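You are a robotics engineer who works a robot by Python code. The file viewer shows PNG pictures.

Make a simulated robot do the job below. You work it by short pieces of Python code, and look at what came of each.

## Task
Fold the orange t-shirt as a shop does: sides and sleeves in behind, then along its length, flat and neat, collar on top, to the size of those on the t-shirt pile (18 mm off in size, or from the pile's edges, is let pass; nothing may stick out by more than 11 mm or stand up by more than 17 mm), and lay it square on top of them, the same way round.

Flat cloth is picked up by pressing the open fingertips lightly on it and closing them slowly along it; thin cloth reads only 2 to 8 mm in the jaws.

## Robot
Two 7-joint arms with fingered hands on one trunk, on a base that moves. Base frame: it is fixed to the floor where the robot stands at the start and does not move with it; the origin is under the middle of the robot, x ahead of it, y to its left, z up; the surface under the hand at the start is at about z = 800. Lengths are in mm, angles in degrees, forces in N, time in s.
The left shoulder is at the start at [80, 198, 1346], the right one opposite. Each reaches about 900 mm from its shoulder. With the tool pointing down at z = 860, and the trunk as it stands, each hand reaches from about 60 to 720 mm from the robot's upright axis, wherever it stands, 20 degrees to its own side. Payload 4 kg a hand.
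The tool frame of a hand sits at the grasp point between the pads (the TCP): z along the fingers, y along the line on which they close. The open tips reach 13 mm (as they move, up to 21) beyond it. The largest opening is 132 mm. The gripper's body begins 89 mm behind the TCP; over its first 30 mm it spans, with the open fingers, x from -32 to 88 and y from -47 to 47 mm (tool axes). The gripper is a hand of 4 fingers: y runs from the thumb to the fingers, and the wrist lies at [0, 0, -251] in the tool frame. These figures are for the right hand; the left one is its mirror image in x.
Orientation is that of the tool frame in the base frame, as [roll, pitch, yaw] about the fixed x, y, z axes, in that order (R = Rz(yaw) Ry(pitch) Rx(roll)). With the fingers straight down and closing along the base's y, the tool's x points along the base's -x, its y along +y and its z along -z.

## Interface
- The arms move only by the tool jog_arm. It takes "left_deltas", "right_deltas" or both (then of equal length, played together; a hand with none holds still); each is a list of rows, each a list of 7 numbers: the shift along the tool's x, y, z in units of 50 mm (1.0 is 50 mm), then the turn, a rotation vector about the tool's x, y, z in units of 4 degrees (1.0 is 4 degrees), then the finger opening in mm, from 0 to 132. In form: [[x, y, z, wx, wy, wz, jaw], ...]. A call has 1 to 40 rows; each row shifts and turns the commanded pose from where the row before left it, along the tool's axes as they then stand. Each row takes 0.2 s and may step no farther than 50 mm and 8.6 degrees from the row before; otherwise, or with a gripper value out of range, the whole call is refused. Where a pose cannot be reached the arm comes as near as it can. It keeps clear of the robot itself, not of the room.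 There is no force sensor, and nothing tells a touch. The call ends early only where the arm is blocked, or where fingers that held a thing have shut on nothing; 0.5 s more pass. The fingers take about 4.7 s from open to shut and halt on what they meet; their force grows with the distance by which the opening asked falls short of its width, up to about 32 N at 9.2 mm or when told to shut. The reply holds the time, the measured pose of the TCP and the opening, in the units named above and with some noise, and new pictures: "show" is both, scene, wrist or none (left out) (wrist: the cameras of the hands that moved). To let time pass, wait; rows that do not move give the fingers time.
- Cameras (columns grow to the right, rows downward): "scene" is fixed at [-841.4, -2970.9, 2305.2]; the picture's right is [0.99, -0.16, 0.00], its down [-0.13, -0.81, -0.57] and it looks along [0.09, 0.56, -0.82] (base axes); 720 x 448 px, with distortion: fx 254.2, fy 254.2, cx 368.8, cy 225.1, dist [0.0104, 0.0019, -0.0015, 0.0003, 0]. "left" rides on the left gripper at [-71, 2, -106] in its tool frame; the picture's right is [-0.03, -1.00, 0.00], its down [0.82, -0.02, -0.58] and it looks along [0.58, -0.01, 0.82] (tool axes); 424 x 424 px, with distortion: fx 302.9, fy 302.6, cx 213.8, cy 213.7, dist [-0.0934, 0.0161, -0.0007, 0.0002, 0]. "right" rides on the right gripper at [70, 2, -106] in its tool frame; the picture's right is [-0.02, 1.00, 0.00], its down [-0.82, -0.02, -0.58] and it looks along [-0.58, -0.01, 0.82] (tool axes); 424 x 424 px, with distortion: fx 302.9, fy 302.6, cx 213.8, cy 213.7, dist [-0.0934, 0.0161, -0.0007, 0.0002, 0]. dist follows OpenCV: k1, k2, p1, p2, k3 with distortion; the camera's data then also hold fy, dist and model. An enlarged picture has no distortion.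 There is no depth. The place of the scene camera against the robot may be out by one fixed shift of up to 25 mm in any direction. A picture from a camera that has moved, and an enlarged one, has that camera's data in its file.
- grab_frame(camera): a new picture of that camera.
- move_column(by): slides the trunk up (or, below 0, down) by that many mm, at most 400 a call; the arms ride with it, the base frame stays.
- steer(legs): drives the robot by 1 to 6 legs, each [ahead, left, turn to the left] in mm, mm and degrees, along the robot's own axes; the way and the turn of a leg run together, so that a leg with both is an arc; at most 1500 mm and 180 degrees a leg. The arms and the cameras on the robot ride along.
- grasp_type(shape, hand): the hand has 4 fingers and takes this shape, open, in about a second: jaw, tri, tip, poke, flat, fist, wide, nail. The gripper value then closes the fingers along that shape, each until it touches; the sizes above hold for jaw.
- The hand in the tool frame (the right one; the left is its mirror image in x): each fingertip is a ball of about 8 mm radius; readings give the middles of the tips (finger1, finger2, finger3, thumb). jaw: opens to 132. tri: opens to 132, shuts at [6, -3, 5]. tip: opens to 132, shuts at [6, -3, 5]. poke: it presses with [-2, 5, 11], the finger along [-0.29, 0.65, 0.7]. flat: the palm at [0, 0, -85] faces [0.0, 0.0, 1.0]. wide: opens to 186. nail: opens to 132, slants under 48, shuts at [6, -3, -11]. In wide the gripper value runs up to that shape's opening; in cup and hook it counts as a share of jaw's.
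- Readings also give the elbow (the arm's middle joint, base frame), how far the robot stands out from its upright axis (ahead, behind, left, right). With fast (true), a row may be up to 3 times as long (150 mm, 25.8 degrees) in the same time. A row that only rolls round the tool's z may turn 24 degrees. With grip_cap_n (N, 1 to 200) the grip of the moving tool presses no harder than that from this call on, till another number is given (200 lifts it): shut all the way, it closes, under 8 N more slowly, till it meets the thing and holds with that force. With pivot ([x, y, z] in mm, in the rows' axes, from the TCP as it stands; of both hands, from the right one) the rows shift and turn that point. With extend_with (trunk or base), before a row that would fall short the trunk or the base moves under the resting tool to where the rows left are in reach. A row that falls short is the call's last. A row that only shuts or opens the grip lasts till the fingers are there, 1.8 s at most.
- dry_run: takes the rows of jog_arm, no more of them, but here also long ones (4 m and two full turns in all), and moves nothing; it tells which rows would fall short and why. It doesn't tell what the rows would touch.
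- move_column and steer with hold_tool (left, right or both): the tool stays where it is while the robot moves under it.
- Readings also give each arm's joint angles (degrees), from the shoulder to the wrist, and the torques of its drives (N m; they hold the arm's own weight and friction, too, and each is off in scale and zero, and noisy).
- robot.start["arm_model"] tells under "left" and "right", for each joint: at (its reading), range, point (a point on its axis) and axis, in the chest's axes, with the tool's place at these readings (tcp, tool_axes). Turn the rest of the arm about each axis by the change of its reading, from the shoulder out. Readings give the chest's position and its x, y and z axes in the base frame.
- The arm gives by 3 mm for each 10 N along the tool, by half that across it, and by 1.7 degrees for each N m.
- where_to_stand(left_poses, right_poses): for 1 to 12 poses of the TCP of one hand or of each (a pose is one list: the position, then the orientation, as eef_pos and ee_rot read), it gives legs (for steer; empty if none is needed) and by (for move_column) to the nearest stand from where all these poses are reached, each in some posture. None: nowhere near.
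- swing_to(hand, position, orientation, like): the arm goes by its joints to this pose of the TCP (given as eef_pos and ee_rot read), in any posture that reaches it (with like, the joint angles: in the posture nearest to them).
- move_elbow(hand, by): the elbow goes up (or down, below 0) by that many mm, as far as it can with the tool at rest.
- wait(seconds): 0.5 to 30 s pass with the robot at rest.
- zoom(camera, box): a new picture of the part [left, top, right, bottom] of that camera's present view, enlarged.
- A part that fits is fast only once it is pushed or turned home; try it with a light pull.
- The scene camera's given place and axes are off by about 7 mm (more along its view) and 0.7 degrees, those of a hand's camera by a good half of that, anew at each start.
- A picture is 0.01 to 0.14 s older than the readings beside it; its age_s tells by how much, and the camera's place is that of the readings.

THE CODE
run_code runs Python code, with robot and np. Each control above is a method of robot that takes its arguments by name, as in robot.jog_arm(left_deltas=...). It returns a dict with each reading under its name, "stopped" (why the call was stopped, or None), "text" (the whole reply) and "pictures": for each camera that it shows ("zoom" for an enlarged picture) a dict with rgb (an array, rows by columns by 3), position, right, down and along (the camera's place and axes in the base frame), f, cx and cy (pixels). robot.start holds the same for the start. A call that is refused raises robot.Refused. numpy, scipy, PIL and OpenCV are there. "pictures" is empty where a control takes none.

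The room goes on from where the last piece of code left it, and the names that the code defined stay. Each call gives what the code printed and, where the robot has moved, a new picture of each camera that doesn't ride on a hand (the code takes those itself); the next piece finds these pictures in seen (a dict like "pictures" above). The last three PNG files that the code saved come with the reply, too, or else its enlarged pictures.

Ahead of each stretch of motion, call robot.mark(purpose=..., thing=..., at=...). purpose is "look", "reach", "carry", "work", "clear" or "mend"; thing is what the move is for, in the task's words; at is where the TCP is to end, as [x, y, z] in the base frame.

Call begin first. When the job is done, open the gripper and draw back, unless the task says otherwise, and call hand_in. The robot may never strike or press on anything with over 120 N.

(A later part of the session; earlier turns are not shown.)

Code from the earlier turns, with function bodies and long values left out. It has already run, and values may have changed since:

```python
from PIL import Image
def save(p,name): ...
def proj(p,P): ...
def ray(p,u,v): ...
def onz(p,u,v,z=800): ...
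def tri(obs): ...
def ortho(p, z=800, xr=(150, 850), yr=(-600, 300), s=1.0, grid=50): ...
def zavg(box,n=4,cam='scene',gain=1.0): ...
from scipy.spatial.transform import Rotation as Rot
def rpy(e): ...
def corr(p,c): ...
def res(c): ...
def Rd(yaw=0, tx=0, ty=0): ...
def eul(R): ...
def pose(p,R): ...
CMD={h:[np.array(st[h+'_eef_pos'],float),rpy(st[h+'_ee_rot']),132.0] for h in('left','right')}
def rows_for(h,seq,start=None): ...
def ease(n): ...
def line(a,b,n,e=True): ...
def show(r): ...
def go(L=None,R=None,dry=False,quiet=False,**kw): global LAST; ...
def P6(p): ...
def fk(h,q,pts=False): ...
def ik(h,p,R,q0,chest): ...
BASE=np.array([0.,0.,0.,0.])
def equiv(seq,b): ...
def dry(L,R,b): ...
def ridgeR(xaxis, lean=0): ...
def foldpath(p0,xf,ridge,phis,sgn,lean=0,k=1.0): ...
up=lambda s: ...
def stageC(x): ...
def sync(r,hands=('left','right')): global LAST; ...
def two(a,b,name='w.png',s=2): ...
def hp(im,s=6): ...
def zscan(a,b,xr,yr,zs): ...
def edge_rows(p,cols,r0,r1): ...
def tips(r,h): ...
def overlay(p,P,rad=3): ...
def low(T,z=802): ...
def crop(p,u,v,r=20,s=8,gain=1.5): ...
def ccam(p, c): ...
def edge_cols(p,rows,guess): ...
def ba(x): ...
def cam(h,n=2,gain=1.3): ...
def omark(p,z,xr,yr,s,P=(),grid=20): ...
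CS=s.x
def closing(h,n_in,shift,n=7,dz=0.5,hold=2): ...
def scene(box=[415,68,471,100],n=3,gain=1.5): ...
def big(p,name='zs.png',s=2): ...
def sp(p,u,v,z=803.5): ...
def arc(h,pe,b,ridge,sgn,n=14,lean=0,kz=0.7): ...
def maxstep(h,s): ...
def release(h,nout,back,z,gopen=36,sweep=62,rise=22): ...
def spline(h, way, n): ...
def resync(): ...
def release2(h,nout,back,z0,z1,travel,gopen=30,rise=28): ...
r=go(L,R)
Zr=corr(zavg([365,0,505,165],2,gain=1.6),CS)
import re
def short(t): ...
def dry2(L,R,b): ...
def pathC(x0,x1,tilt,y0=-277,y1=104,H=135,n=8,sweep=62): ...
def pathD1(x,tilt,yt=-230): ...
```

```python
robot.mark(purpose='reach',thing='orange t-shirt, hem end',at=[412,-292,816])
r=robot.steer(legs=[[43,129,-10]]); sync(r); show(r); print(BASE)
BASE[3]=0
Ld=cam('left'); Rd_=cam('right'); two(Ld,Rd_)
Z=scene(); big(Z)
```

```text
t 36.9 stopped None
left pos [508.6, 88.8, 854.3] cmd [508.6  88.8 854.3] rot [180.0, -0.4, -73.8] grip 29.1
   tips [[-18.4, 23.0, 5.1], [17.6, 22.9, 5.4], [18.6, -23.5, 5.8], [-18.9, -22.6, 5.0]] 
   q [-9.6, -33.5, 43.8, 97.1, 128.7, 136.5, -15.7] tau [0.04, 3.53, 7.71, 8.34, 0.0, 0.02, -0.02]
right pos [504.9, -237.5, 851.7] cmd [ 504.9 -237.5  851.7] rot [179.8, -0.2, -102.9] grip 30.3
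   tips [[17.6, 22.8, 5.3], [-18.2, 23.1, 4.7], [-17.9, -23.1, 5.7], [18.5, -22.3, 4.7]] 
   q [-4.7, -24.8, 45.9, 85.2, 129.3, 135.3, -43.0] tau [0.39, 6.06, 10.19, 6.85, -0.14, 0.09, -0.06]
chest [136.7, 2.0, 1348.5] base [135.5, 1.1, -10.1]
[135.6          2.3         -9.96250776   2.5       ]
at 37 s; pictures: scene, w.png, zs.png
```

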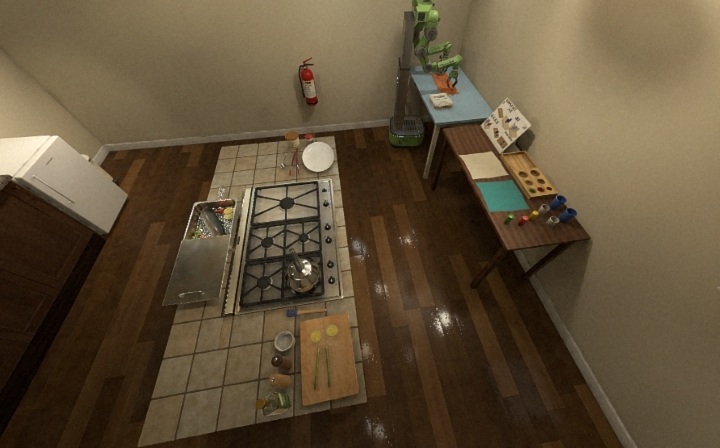

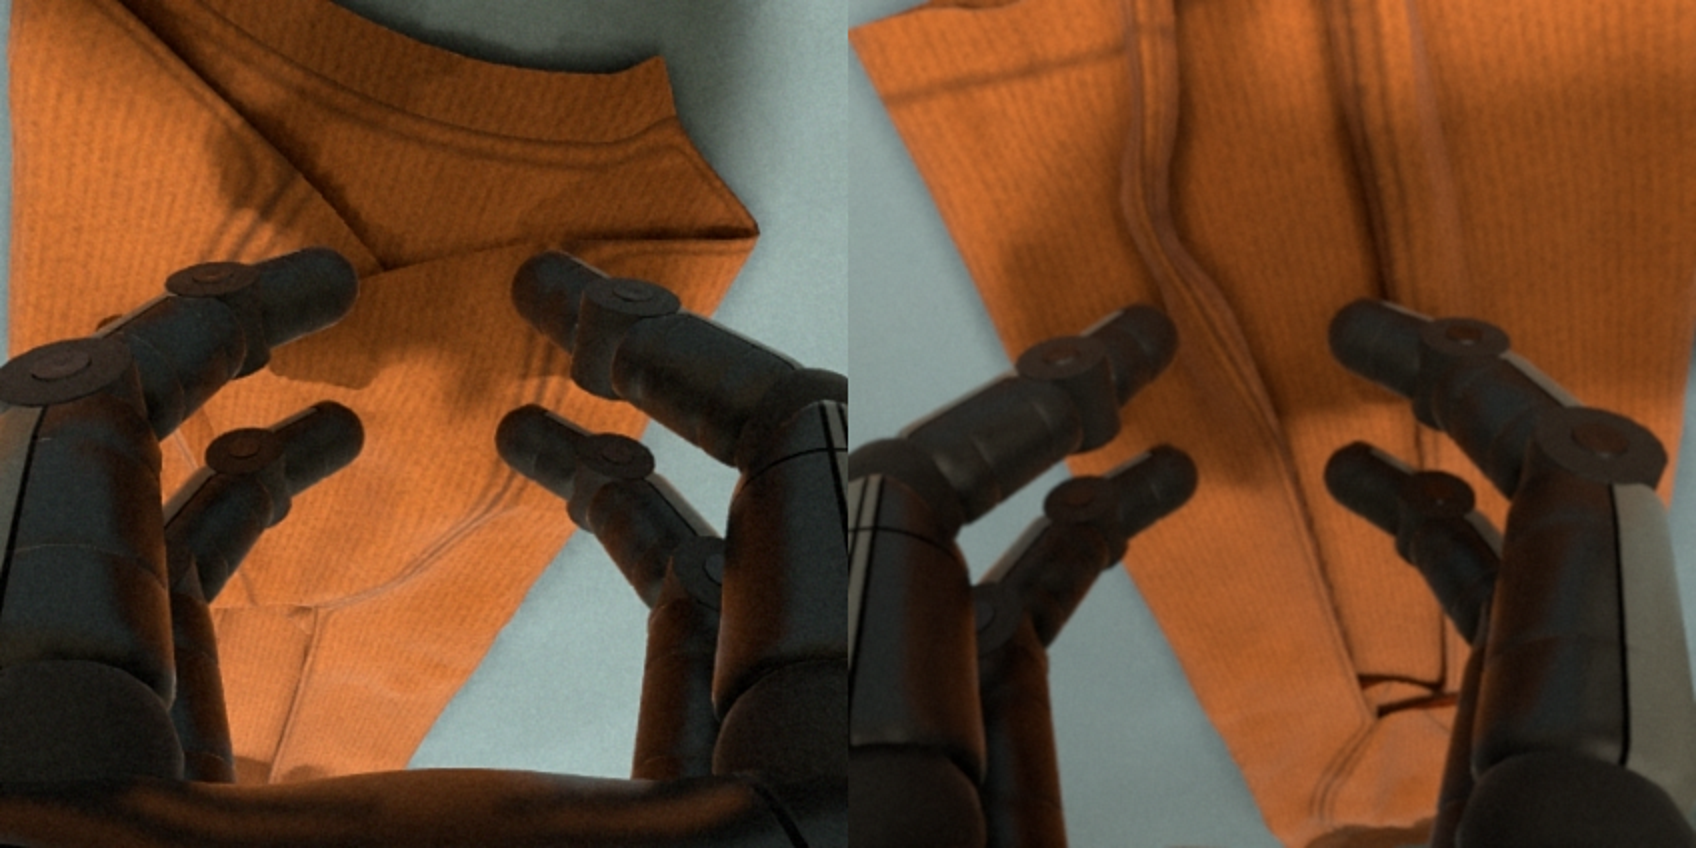

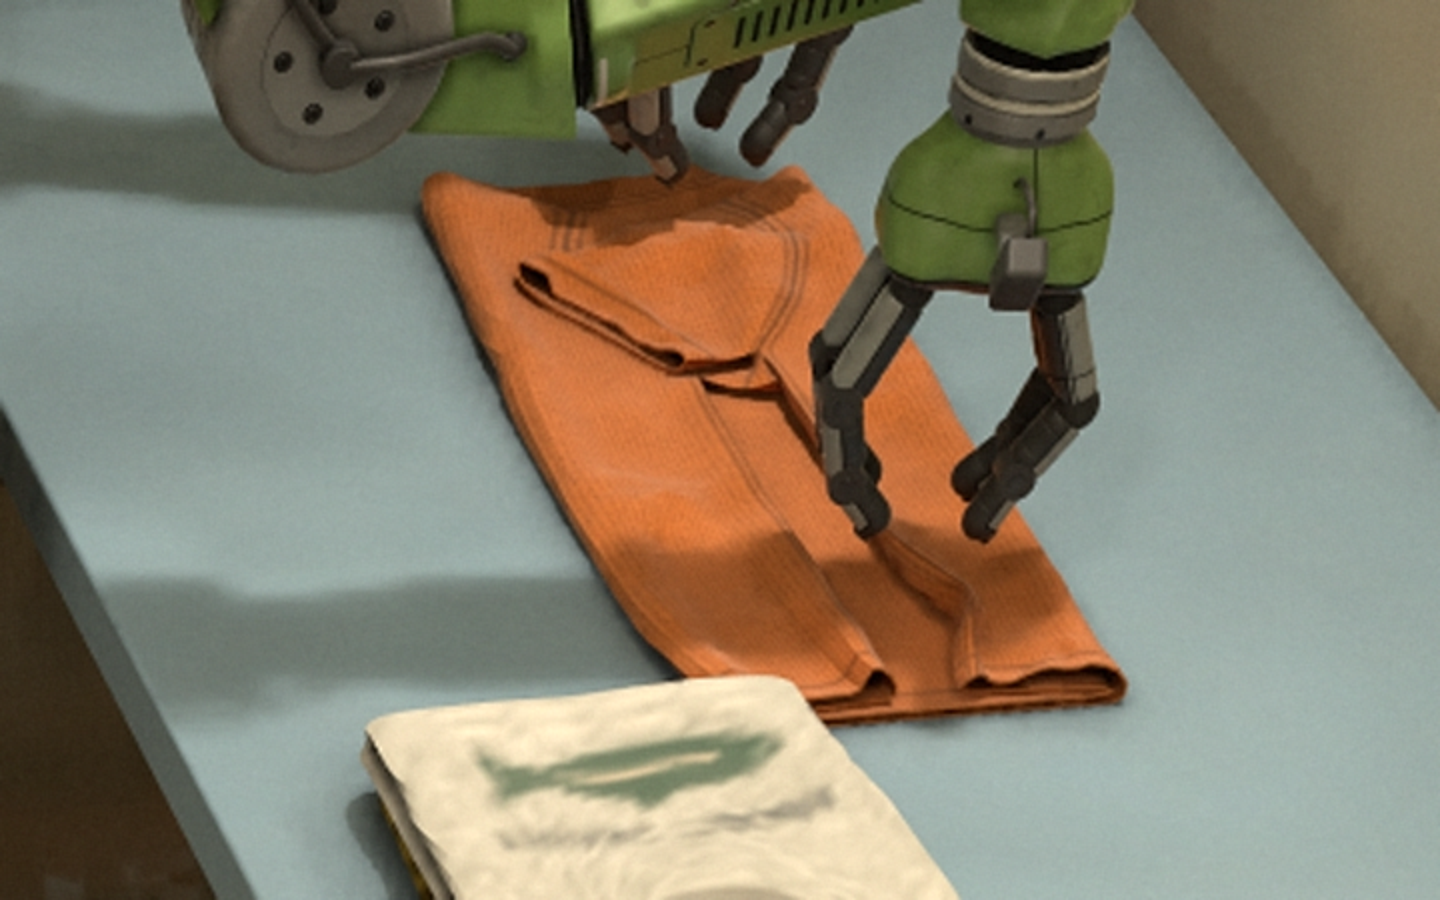

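```python
a=omark(Ld,806,(360,640),(-100,200),2.5); b=omark(Rd_,808,(360,640),(-380,-120),2.5)
Image.fromarray(np.vstack([np.hstack([a,b]),ortho(Z,z=808,xr=(360,640),yr=(-360,200),s=2.5,grid=20)])).save('o2.png')
for n,(u,v,z) in dict(neck=(666,57,804),sh=(760,233,807),back=(560,70,804),nside=(12,5,809),nside2=(8,340,809),fside=(640,432,809),fside2=(410,760,809)).items(): print(n,onz(Ld,u/2,v/2,z).round(1))
```

```text
neck [543.2 160.6 804. ]
sh [586.9 132.1 807. ]
back [520.8 149.8 804. ]
nside [399.  128.1 809. ]
nside2 [393.1  39.  809. ]
fside [586.7  64.5 809. ]
fside2 [ 580.3 -171.9  809. ]
at 37 s; pictures: o2.png
```

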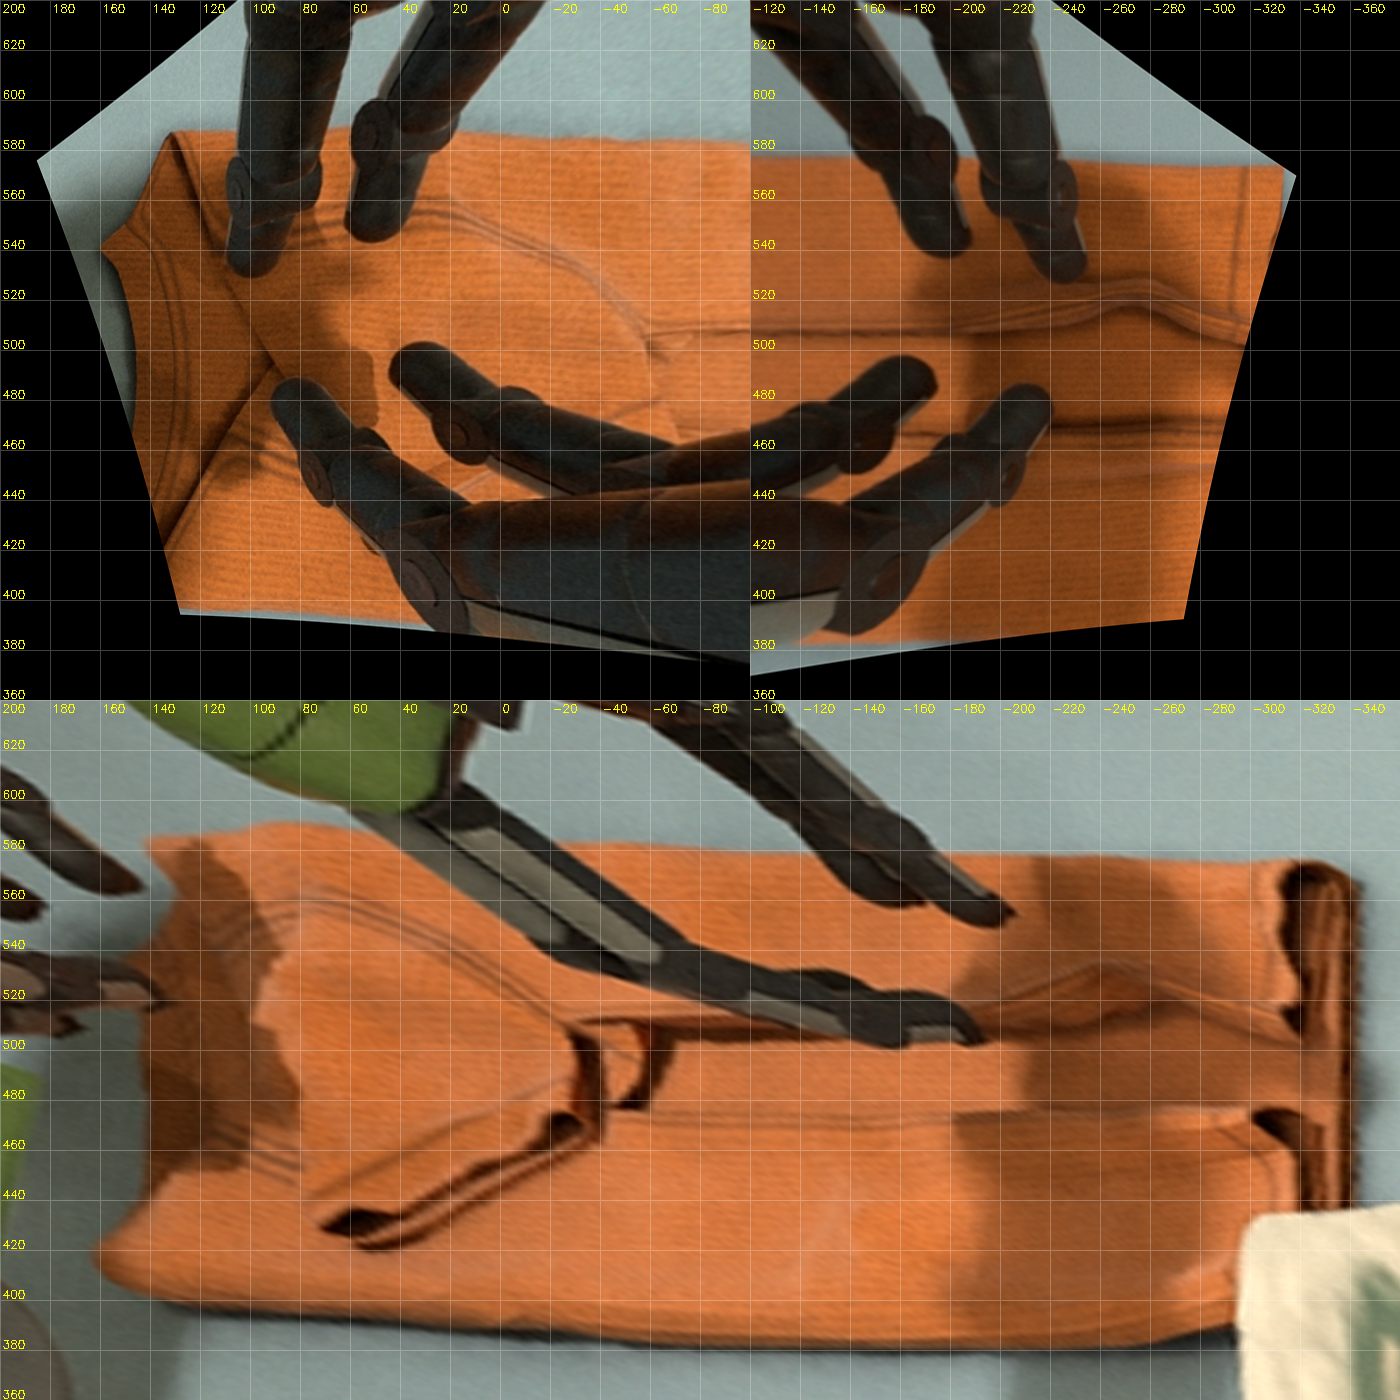

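```python
R=spline('right',[(.7,[418,-280,852],Rd(0),38),(1,[415,-284,838],Rd(0),38)],15)
L=spline('left',[(.4,[548,-60,868],Rd(60),34),(.85,[548,-270,852],Rd(0),38),(1,[547,-284,838],Rd(0),38)],15)
print(maxstep('left',L),maxstep('right',R))
Lx=pathC(547,557,lambda u:0,-268,76,sweep=80)[1:]; Rx=pathC(415,425,lambda u:22*np.clip((u-.3)/.5,0,1),-268,76,sweep=80)[1:]
d=dry2(L+Lx,R+Rx,BASE); print(d)
if d=='ok':
    r=go(L,R)
    Le=cam('left'); Re=cam('right'); two(Le,Re)
    a=omark(Le,808,(360,600),(-400,-160),3,tips(r,'left')); b=omark(Re,808,(360,600),(-400,-160),3,tips(r,'right'))
    Image.fromarray(np.hstack([a,b])).save('o2.png')
```

```text
(np.float64(38.448412060039914), np.float64(11.80831664298584)) (np.float64(14.58686247714488), np.float64(12.183162749191347))
ok
Traceback (most recent call last):
  File "code39", line 8, in <module>
    r=go(L,R)
  File "code7", line 35, in go
    r=robot.jog_arm(**a,**kw)
Refused: row 1 steps farther than a row can; nothing moved
at 37 s; pictures: scene
```

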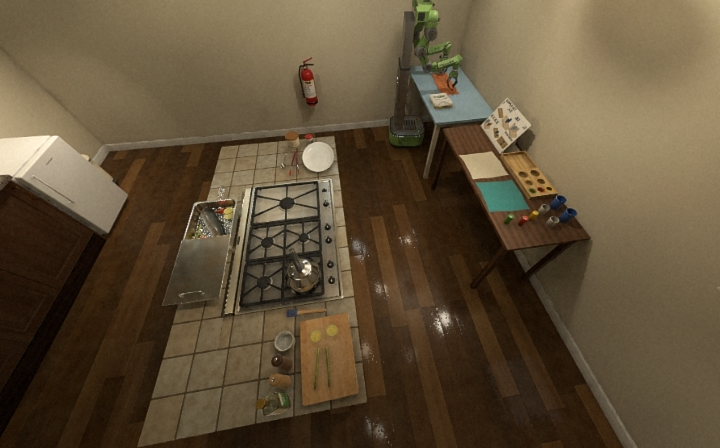

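```python
def setrot(h,s,Rend,n=None):
    n=n or len(s); R0=CMD[h][1]; rv=Rot.from_matrix(R0.T@Rend).as_rotvec()
    for i,w in enumerate(s): w[1]=R0@Rot.from_rotvec(rv*min(1,(i+1)/n)).as_matrix()
setrot('left',L,Rd(0),14); setrot('right',R,Rd(0),12)
print(maxstep('left',L),maxstep('right',R))
d=dry2(L+Lx,R+Rx,BASE); print(d)
if d=='ok':
    r=go(L,R)
    Le=cam('left'); Re=cam('right'); two(Le,Re)
    a=omark(Le,808,(360,600),(-400,-160),3,tips(r,'left')); b=omark(Re,808,(360,600),(-400,-160),3,tips(r,'right'))
    Image.fromarray(np.hstack([a,b])).save('o2.png')
```

```text
(np.float64(38.448412060039914), np.float64(7.585751726476836)) (np.float64(14.58686247714488), np.float64(6.425007415394594))
ok
t 41.0 stopped None
left pos [545.8, -285.4, 838.0] cmd [ 547. -284.  838.] rot [179.7, 0.1, 179.9] grip 35.4
   tips [[-18.0, 26.1, 6.0], [18.1, 27.0, 6.3], [17.6, -25.9, 5.8], [-18.9, -26.3, 4.5]] 
   q [-47.5, 33.7, 19.3, 35.2, 145.7, 107.0, -66.8] tau [0.16, 15.4, 9.94, 7.82, -0.04, 0.0, -0.07]
right pos [414.6, -285.5, 837.9] cmd [ 415. -284.  838.] rot [179.8, 0.2, 180.0] grip 36.9
   tips [[17.7, 27.3, 6.0], [-17.5, 27.7, 5.2], [-18.1, -27.1, 5.0], [18.2, -27.2, 4.4]] 
   q [8.1, -33.1, 32.7, 106.6, 130.1, 134.5, 22.0] tau [0.06, 2.65, 7.83, 7.37, -0.02, 0.07, 0.02]
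chest [135.5, -2.0, 1348.5] base [135.4, 1.0, -10.1]
at 41 s; pictures: scene, w.png, o2.png
```

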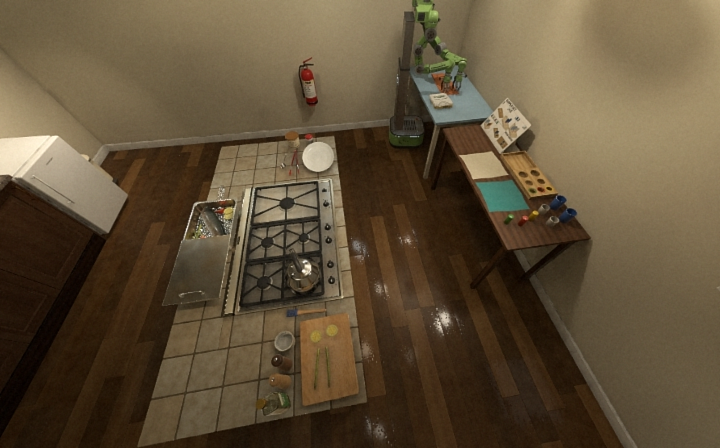

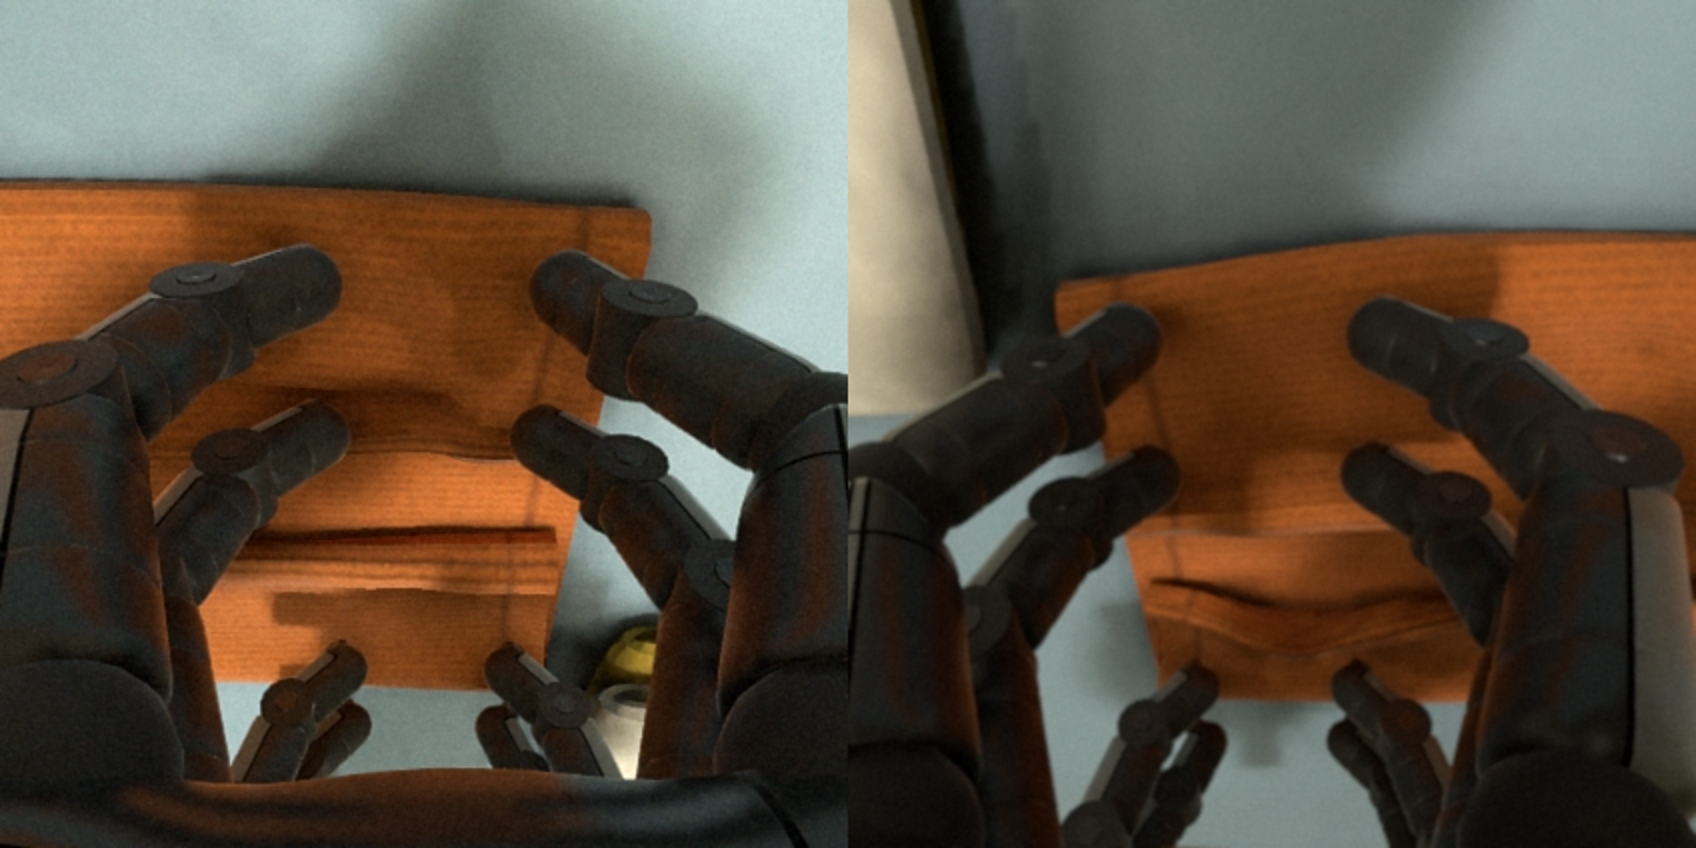

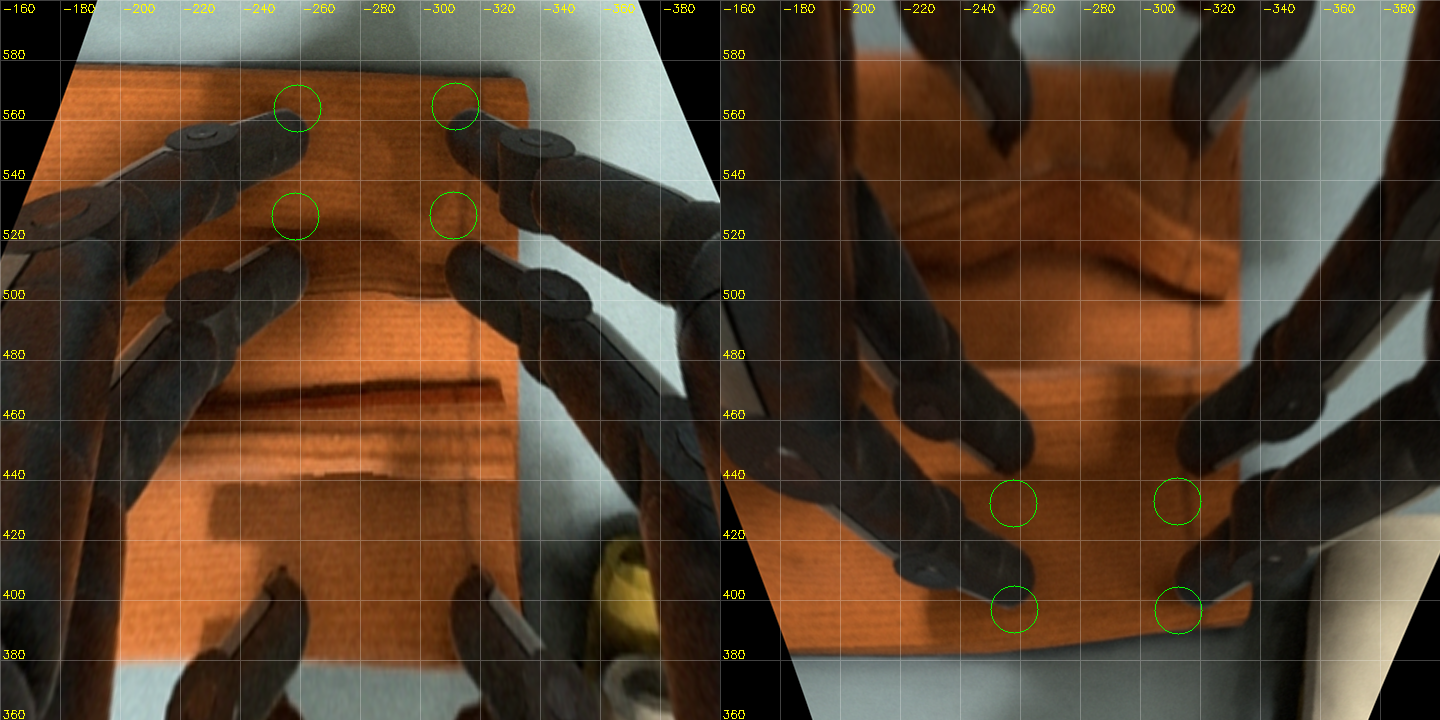

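```python
resync()
robot.mark(purpose='work',thing='orange t-shirt: pinch the hem end and fold it along its length',at=[425,76,835])
def down_close(h,p,n_in,shift,n=8):
    R0,g=CMD[h][1],CMD[h][2]; p=np.array(p,float)
    s=line(CMD[h],[p,R0,g],4); s+=[s[-1]]
    c=[[p+np.array(n_in)*shift*(i+1)/n,R0,g*(1-(i+1)/n)] for i in range(n)]
    return s+c+[c[-1]]*2
r=go(down_close('left',[547,-286,814.3],[0,1,0],17),down_close('right',[416.5,-286,814.3],[0,1,0],17))
Lf_=cam('left'); Rf_=cam('right'); two(Lf_,Rf_)
Z=scene(); big(Z)
```

```text
t 44.1 stopped None
left pos [547.4, -269.7, 816.0] cmd [ 547.  -269.   814.3] rot [179.8, 0.1, 179.8] grip 15.9
   tips [[-18.7, 6.1, 1.0], [17.7, 8.7, 1.5], [17.6, -9.5, 2.8], [-18.6, -9.5, 1.7]] 
   q [-46.4, 31.2, 18.5, 36.7, 147.0, 104.3, -66.6] tau [0.33, 13.64, 8.28, 5.65, -0.24, 0.03, 0.05]
right pos [416.3, -269.8, 815.5] cmd [ 416.5 -269.   814.3] rot [179.9, 0.2, 180.0] grip 15.3
   tips [[18.2, 6.8, 1.4], [-17.1, 8.6, 1.2], [-17.4, -9.0, 1.6], [18.0, -11.2, 3.3]] 
   q [4.4, -31.5, 28.1, 106.1, 134.1, 128.3, 29.7] tau [-0.03, 1.33, 6.34, 5.44, 0.39, 0.49, -0.08]
chest [134.6, -1.7, 1348.6] base [135.4, 1.0, -10.1]
at 44 s; pictures: scene, w.png, zs.png
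```

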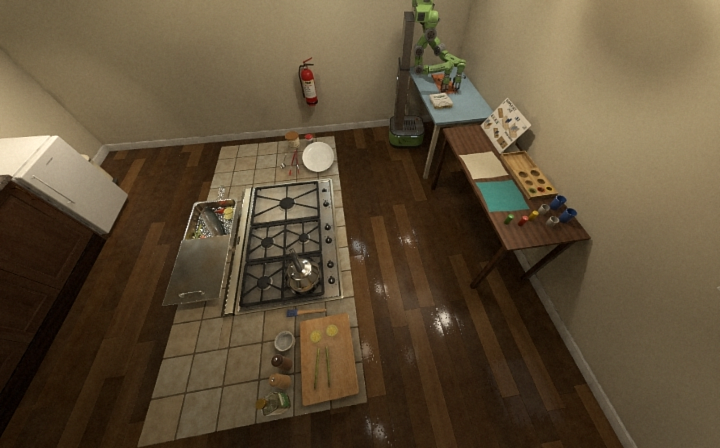

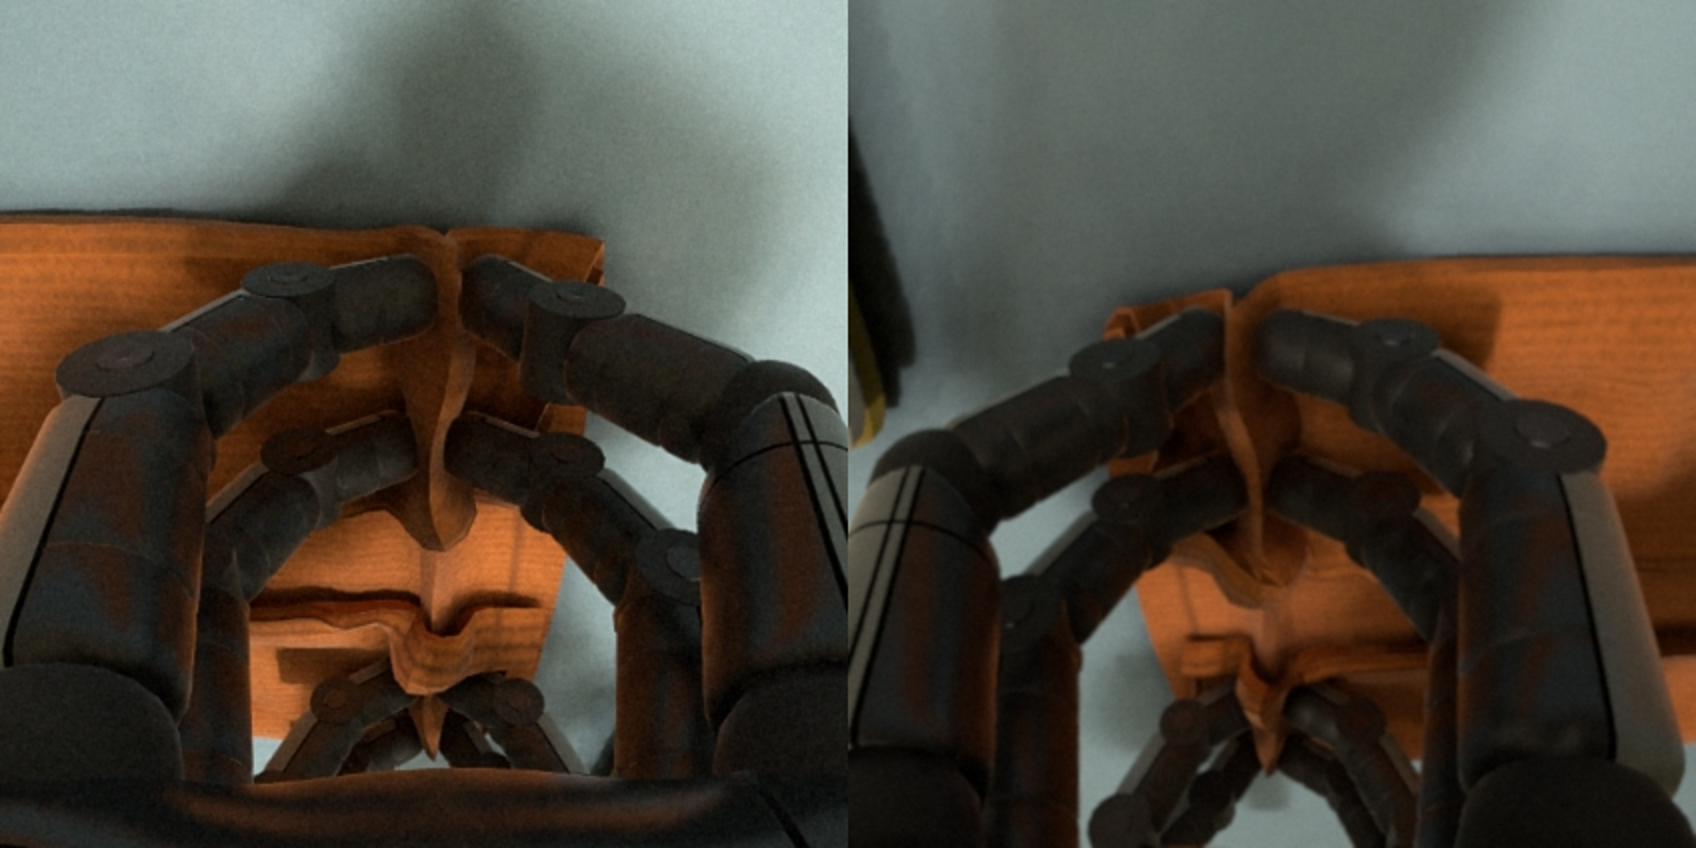

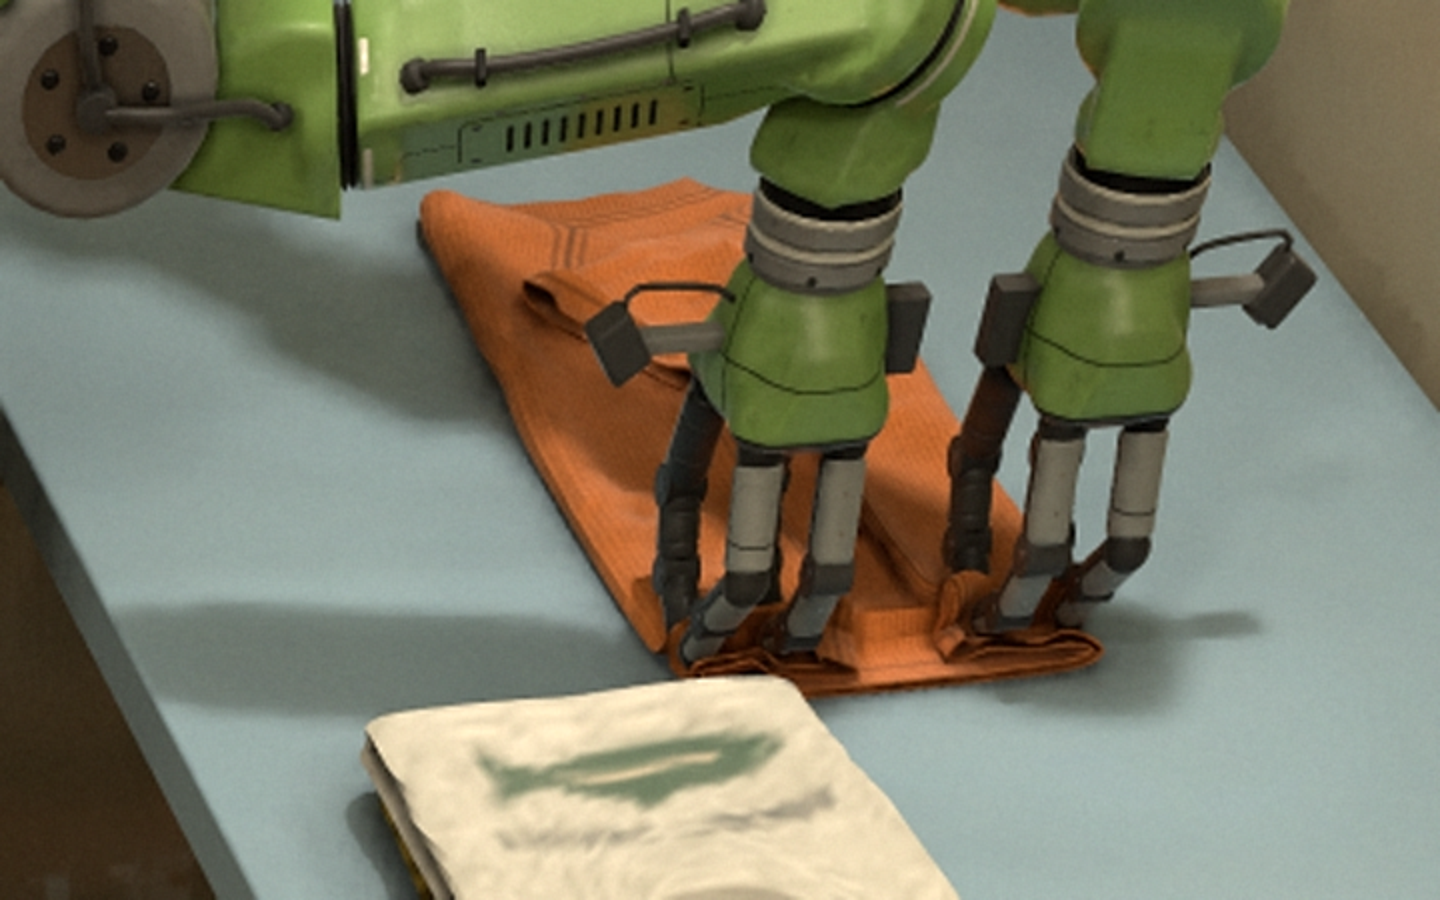

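```python
print('near shoulder',sp(Z,440,191,814),'was',sp(Z,440,173,814),'far neck',sp(Z,688,179,804),'cuff tip',sp(Z,525,282,818),'was',sp(Z,520,265,818))
a=omark(Lf_,808,(360,600),(-400,-160),3,tips(r,'left')); b=omark(Rf_,808,(360,600),(-400,-160),3,tips(r,'right'))
Image.fromarray(np.hstack([a,b])).save('o2.png')
Image.fromarray(ortho(Z,z=808,xr=(360,640),yr=(-360,200),s=2.5,grid=20)).save('os.png')
```

```text
near shoulder [407. 132. 814.] was [412. 149. 814.] far neck [534. 145. 804.] cuff tip [417.  34. 818.] was [420.  49. 818.]
at 44 s; pictures: o2.png, os.png
```

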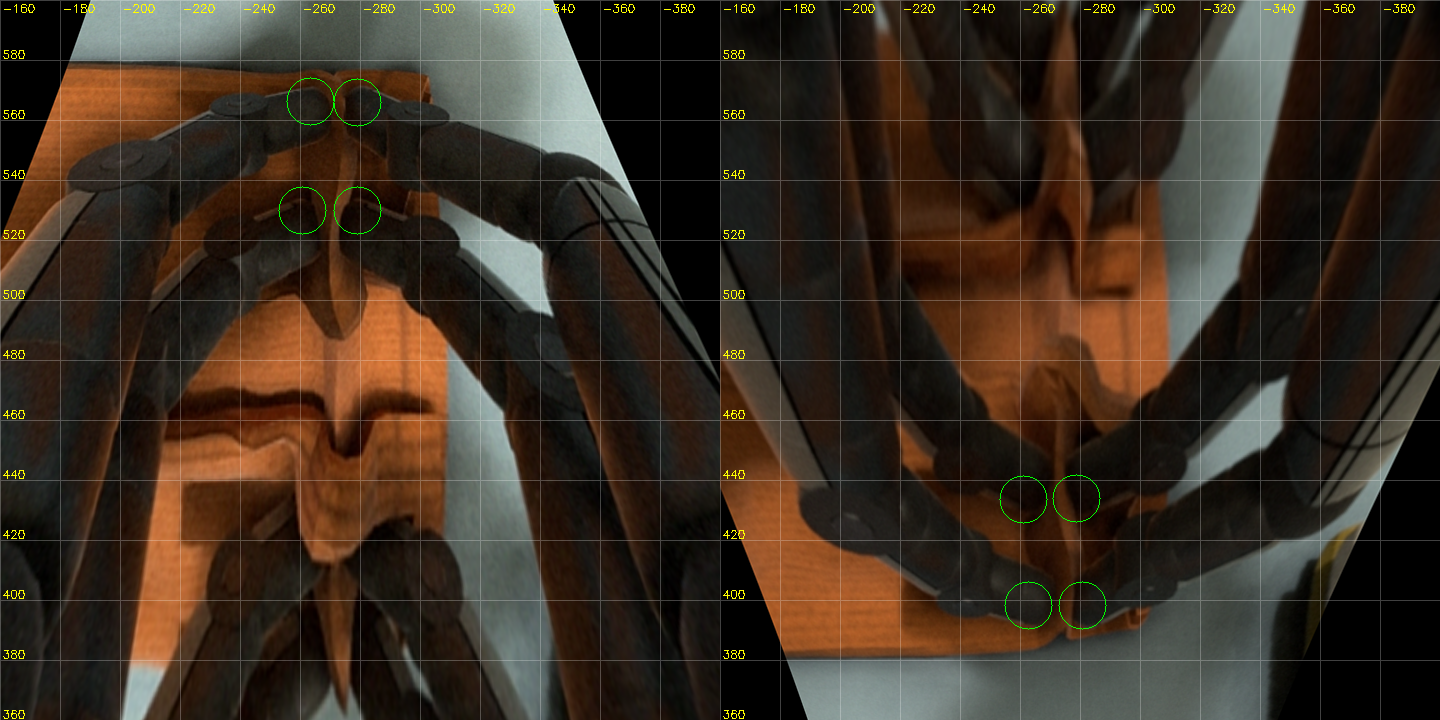

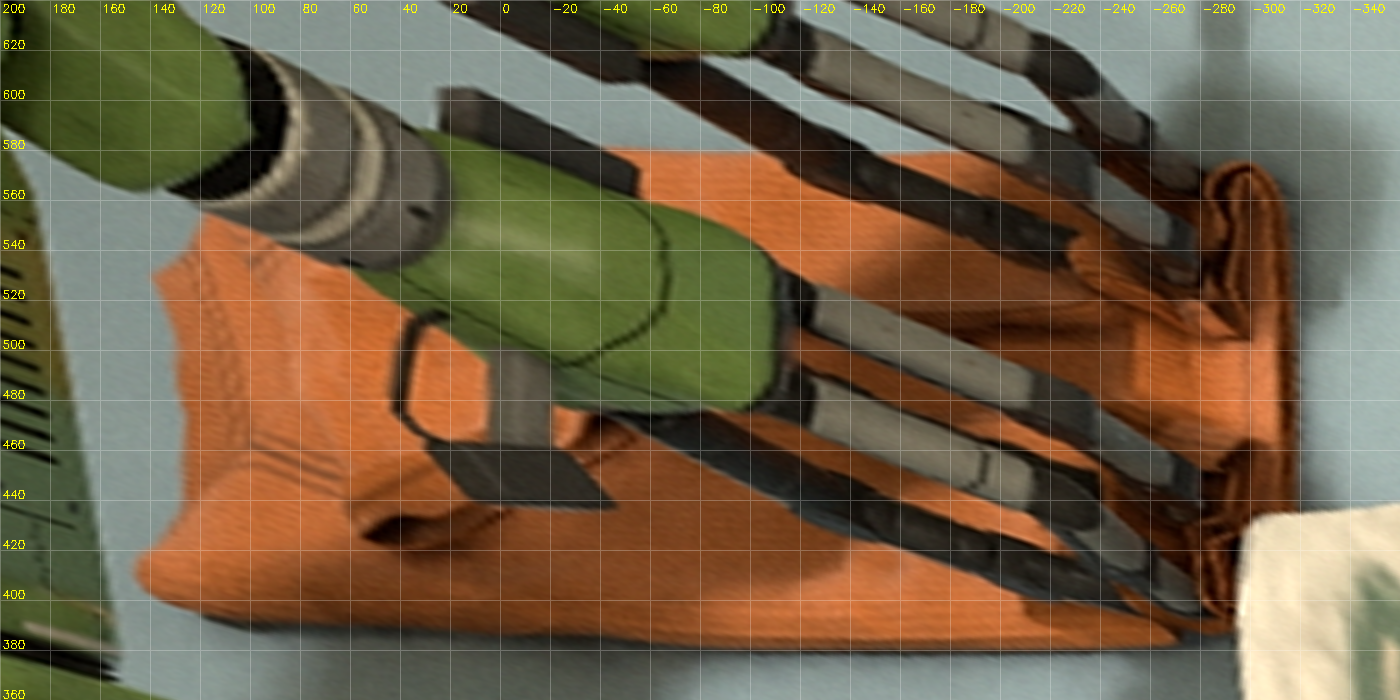

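```python
def arcC(h,pe,H,tilt,n=18):
    p0=CMD[h][0].copy(); pe=np.array(pe,float); out=[]
    for t in ease(n):
        ph=np.pi*t; u=(1-np.cos(ph))/2
        p=p0+(pe-p0)*u; p[2]=p0[2]+(pe[2]-p0[2])*t+H*np.sin(ph)
        out.append([p,Rd(-1.5*u,tx=tilt*np.clip((u-.45)/.55,0,1)),0])
    return out
def tail(s): return [[s[-1][0]+[0,40,-10],s[-1][1],30],[s[-1][0]+[0,85,-10],s[-1][1],30],[s[-1][0]+[0,90,25],s[-1][1],30]]
for tr,tl in ((12,0),(15,0),(18,0),(20,5)):
    L=arcC('left',[552,40,846],118,tl); R=arcC('right',[421.5,43,846],118,tr)
    d=dry2(L+tail(L),R+tail(R),BASE); print(tr,tl,d,maxstep('right',R))
    if d=='ok': break
if d=='ok':
    r=go(L,R)
    Lg=cam('left'); Rg=cam('right'); two(Lg,Rg)
    Z=scene(); big(Z)
    Image.fromarray(ortho(Z,z=812,xr=(360,640),yr=(-200,200),s=3,grid=20)).save('os.png')
```

```text
12 0 r[20] the arm would meet the other arm 27.0/0.0 (np.float64(34.99149398483825), np.float64(2.4252335960006466))
15 0 ok (np.float64(34.99149398483825), np.float64(3.0289738596199207))
t 48.9 stopped None
left pos [552.6, 39.9, 847.1] cmd [552.  40. 846.] rot [179.9, 0.0, 178.8] grip 15.9
   tips [[-18.7, 6.1, 1.0], [17.7, 8.7, 1.5], [17.6, -9.5, 2.8], [-18.6, -9.5, 1.7]] 
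   q [-14.9, -29.6, 58.5, 72.7, 134.9, 126.9, -111.4] tau [0.1, 5.75, 8.85, 7.88, 0.0, 0.02, 0.02]
right pos [420.8, 43.3, 846.0] cmd [421.5  43.  846. ] rot [164.9, -0.3, 178.6] grip 14.7
   tips [[18.2, 6.8, 1.4], [-18.3, 7.5, 1.6], [-17.4, -9.0, 1.6], [17.7, -9.4, 2.6]] 
   q [-47.6, -10.7, 10.9, 110.3, 147.8, 125.6, 88.1] tau [0.48, 6.29, 7.64, 7.31, 0.31, -0.05, -0.07]
chest [135.2, 0.3, 1348.5] base [135.4, 1.0, -10.1]
at 53 s; pictures: scene, w.png, zs.png, os.png
```

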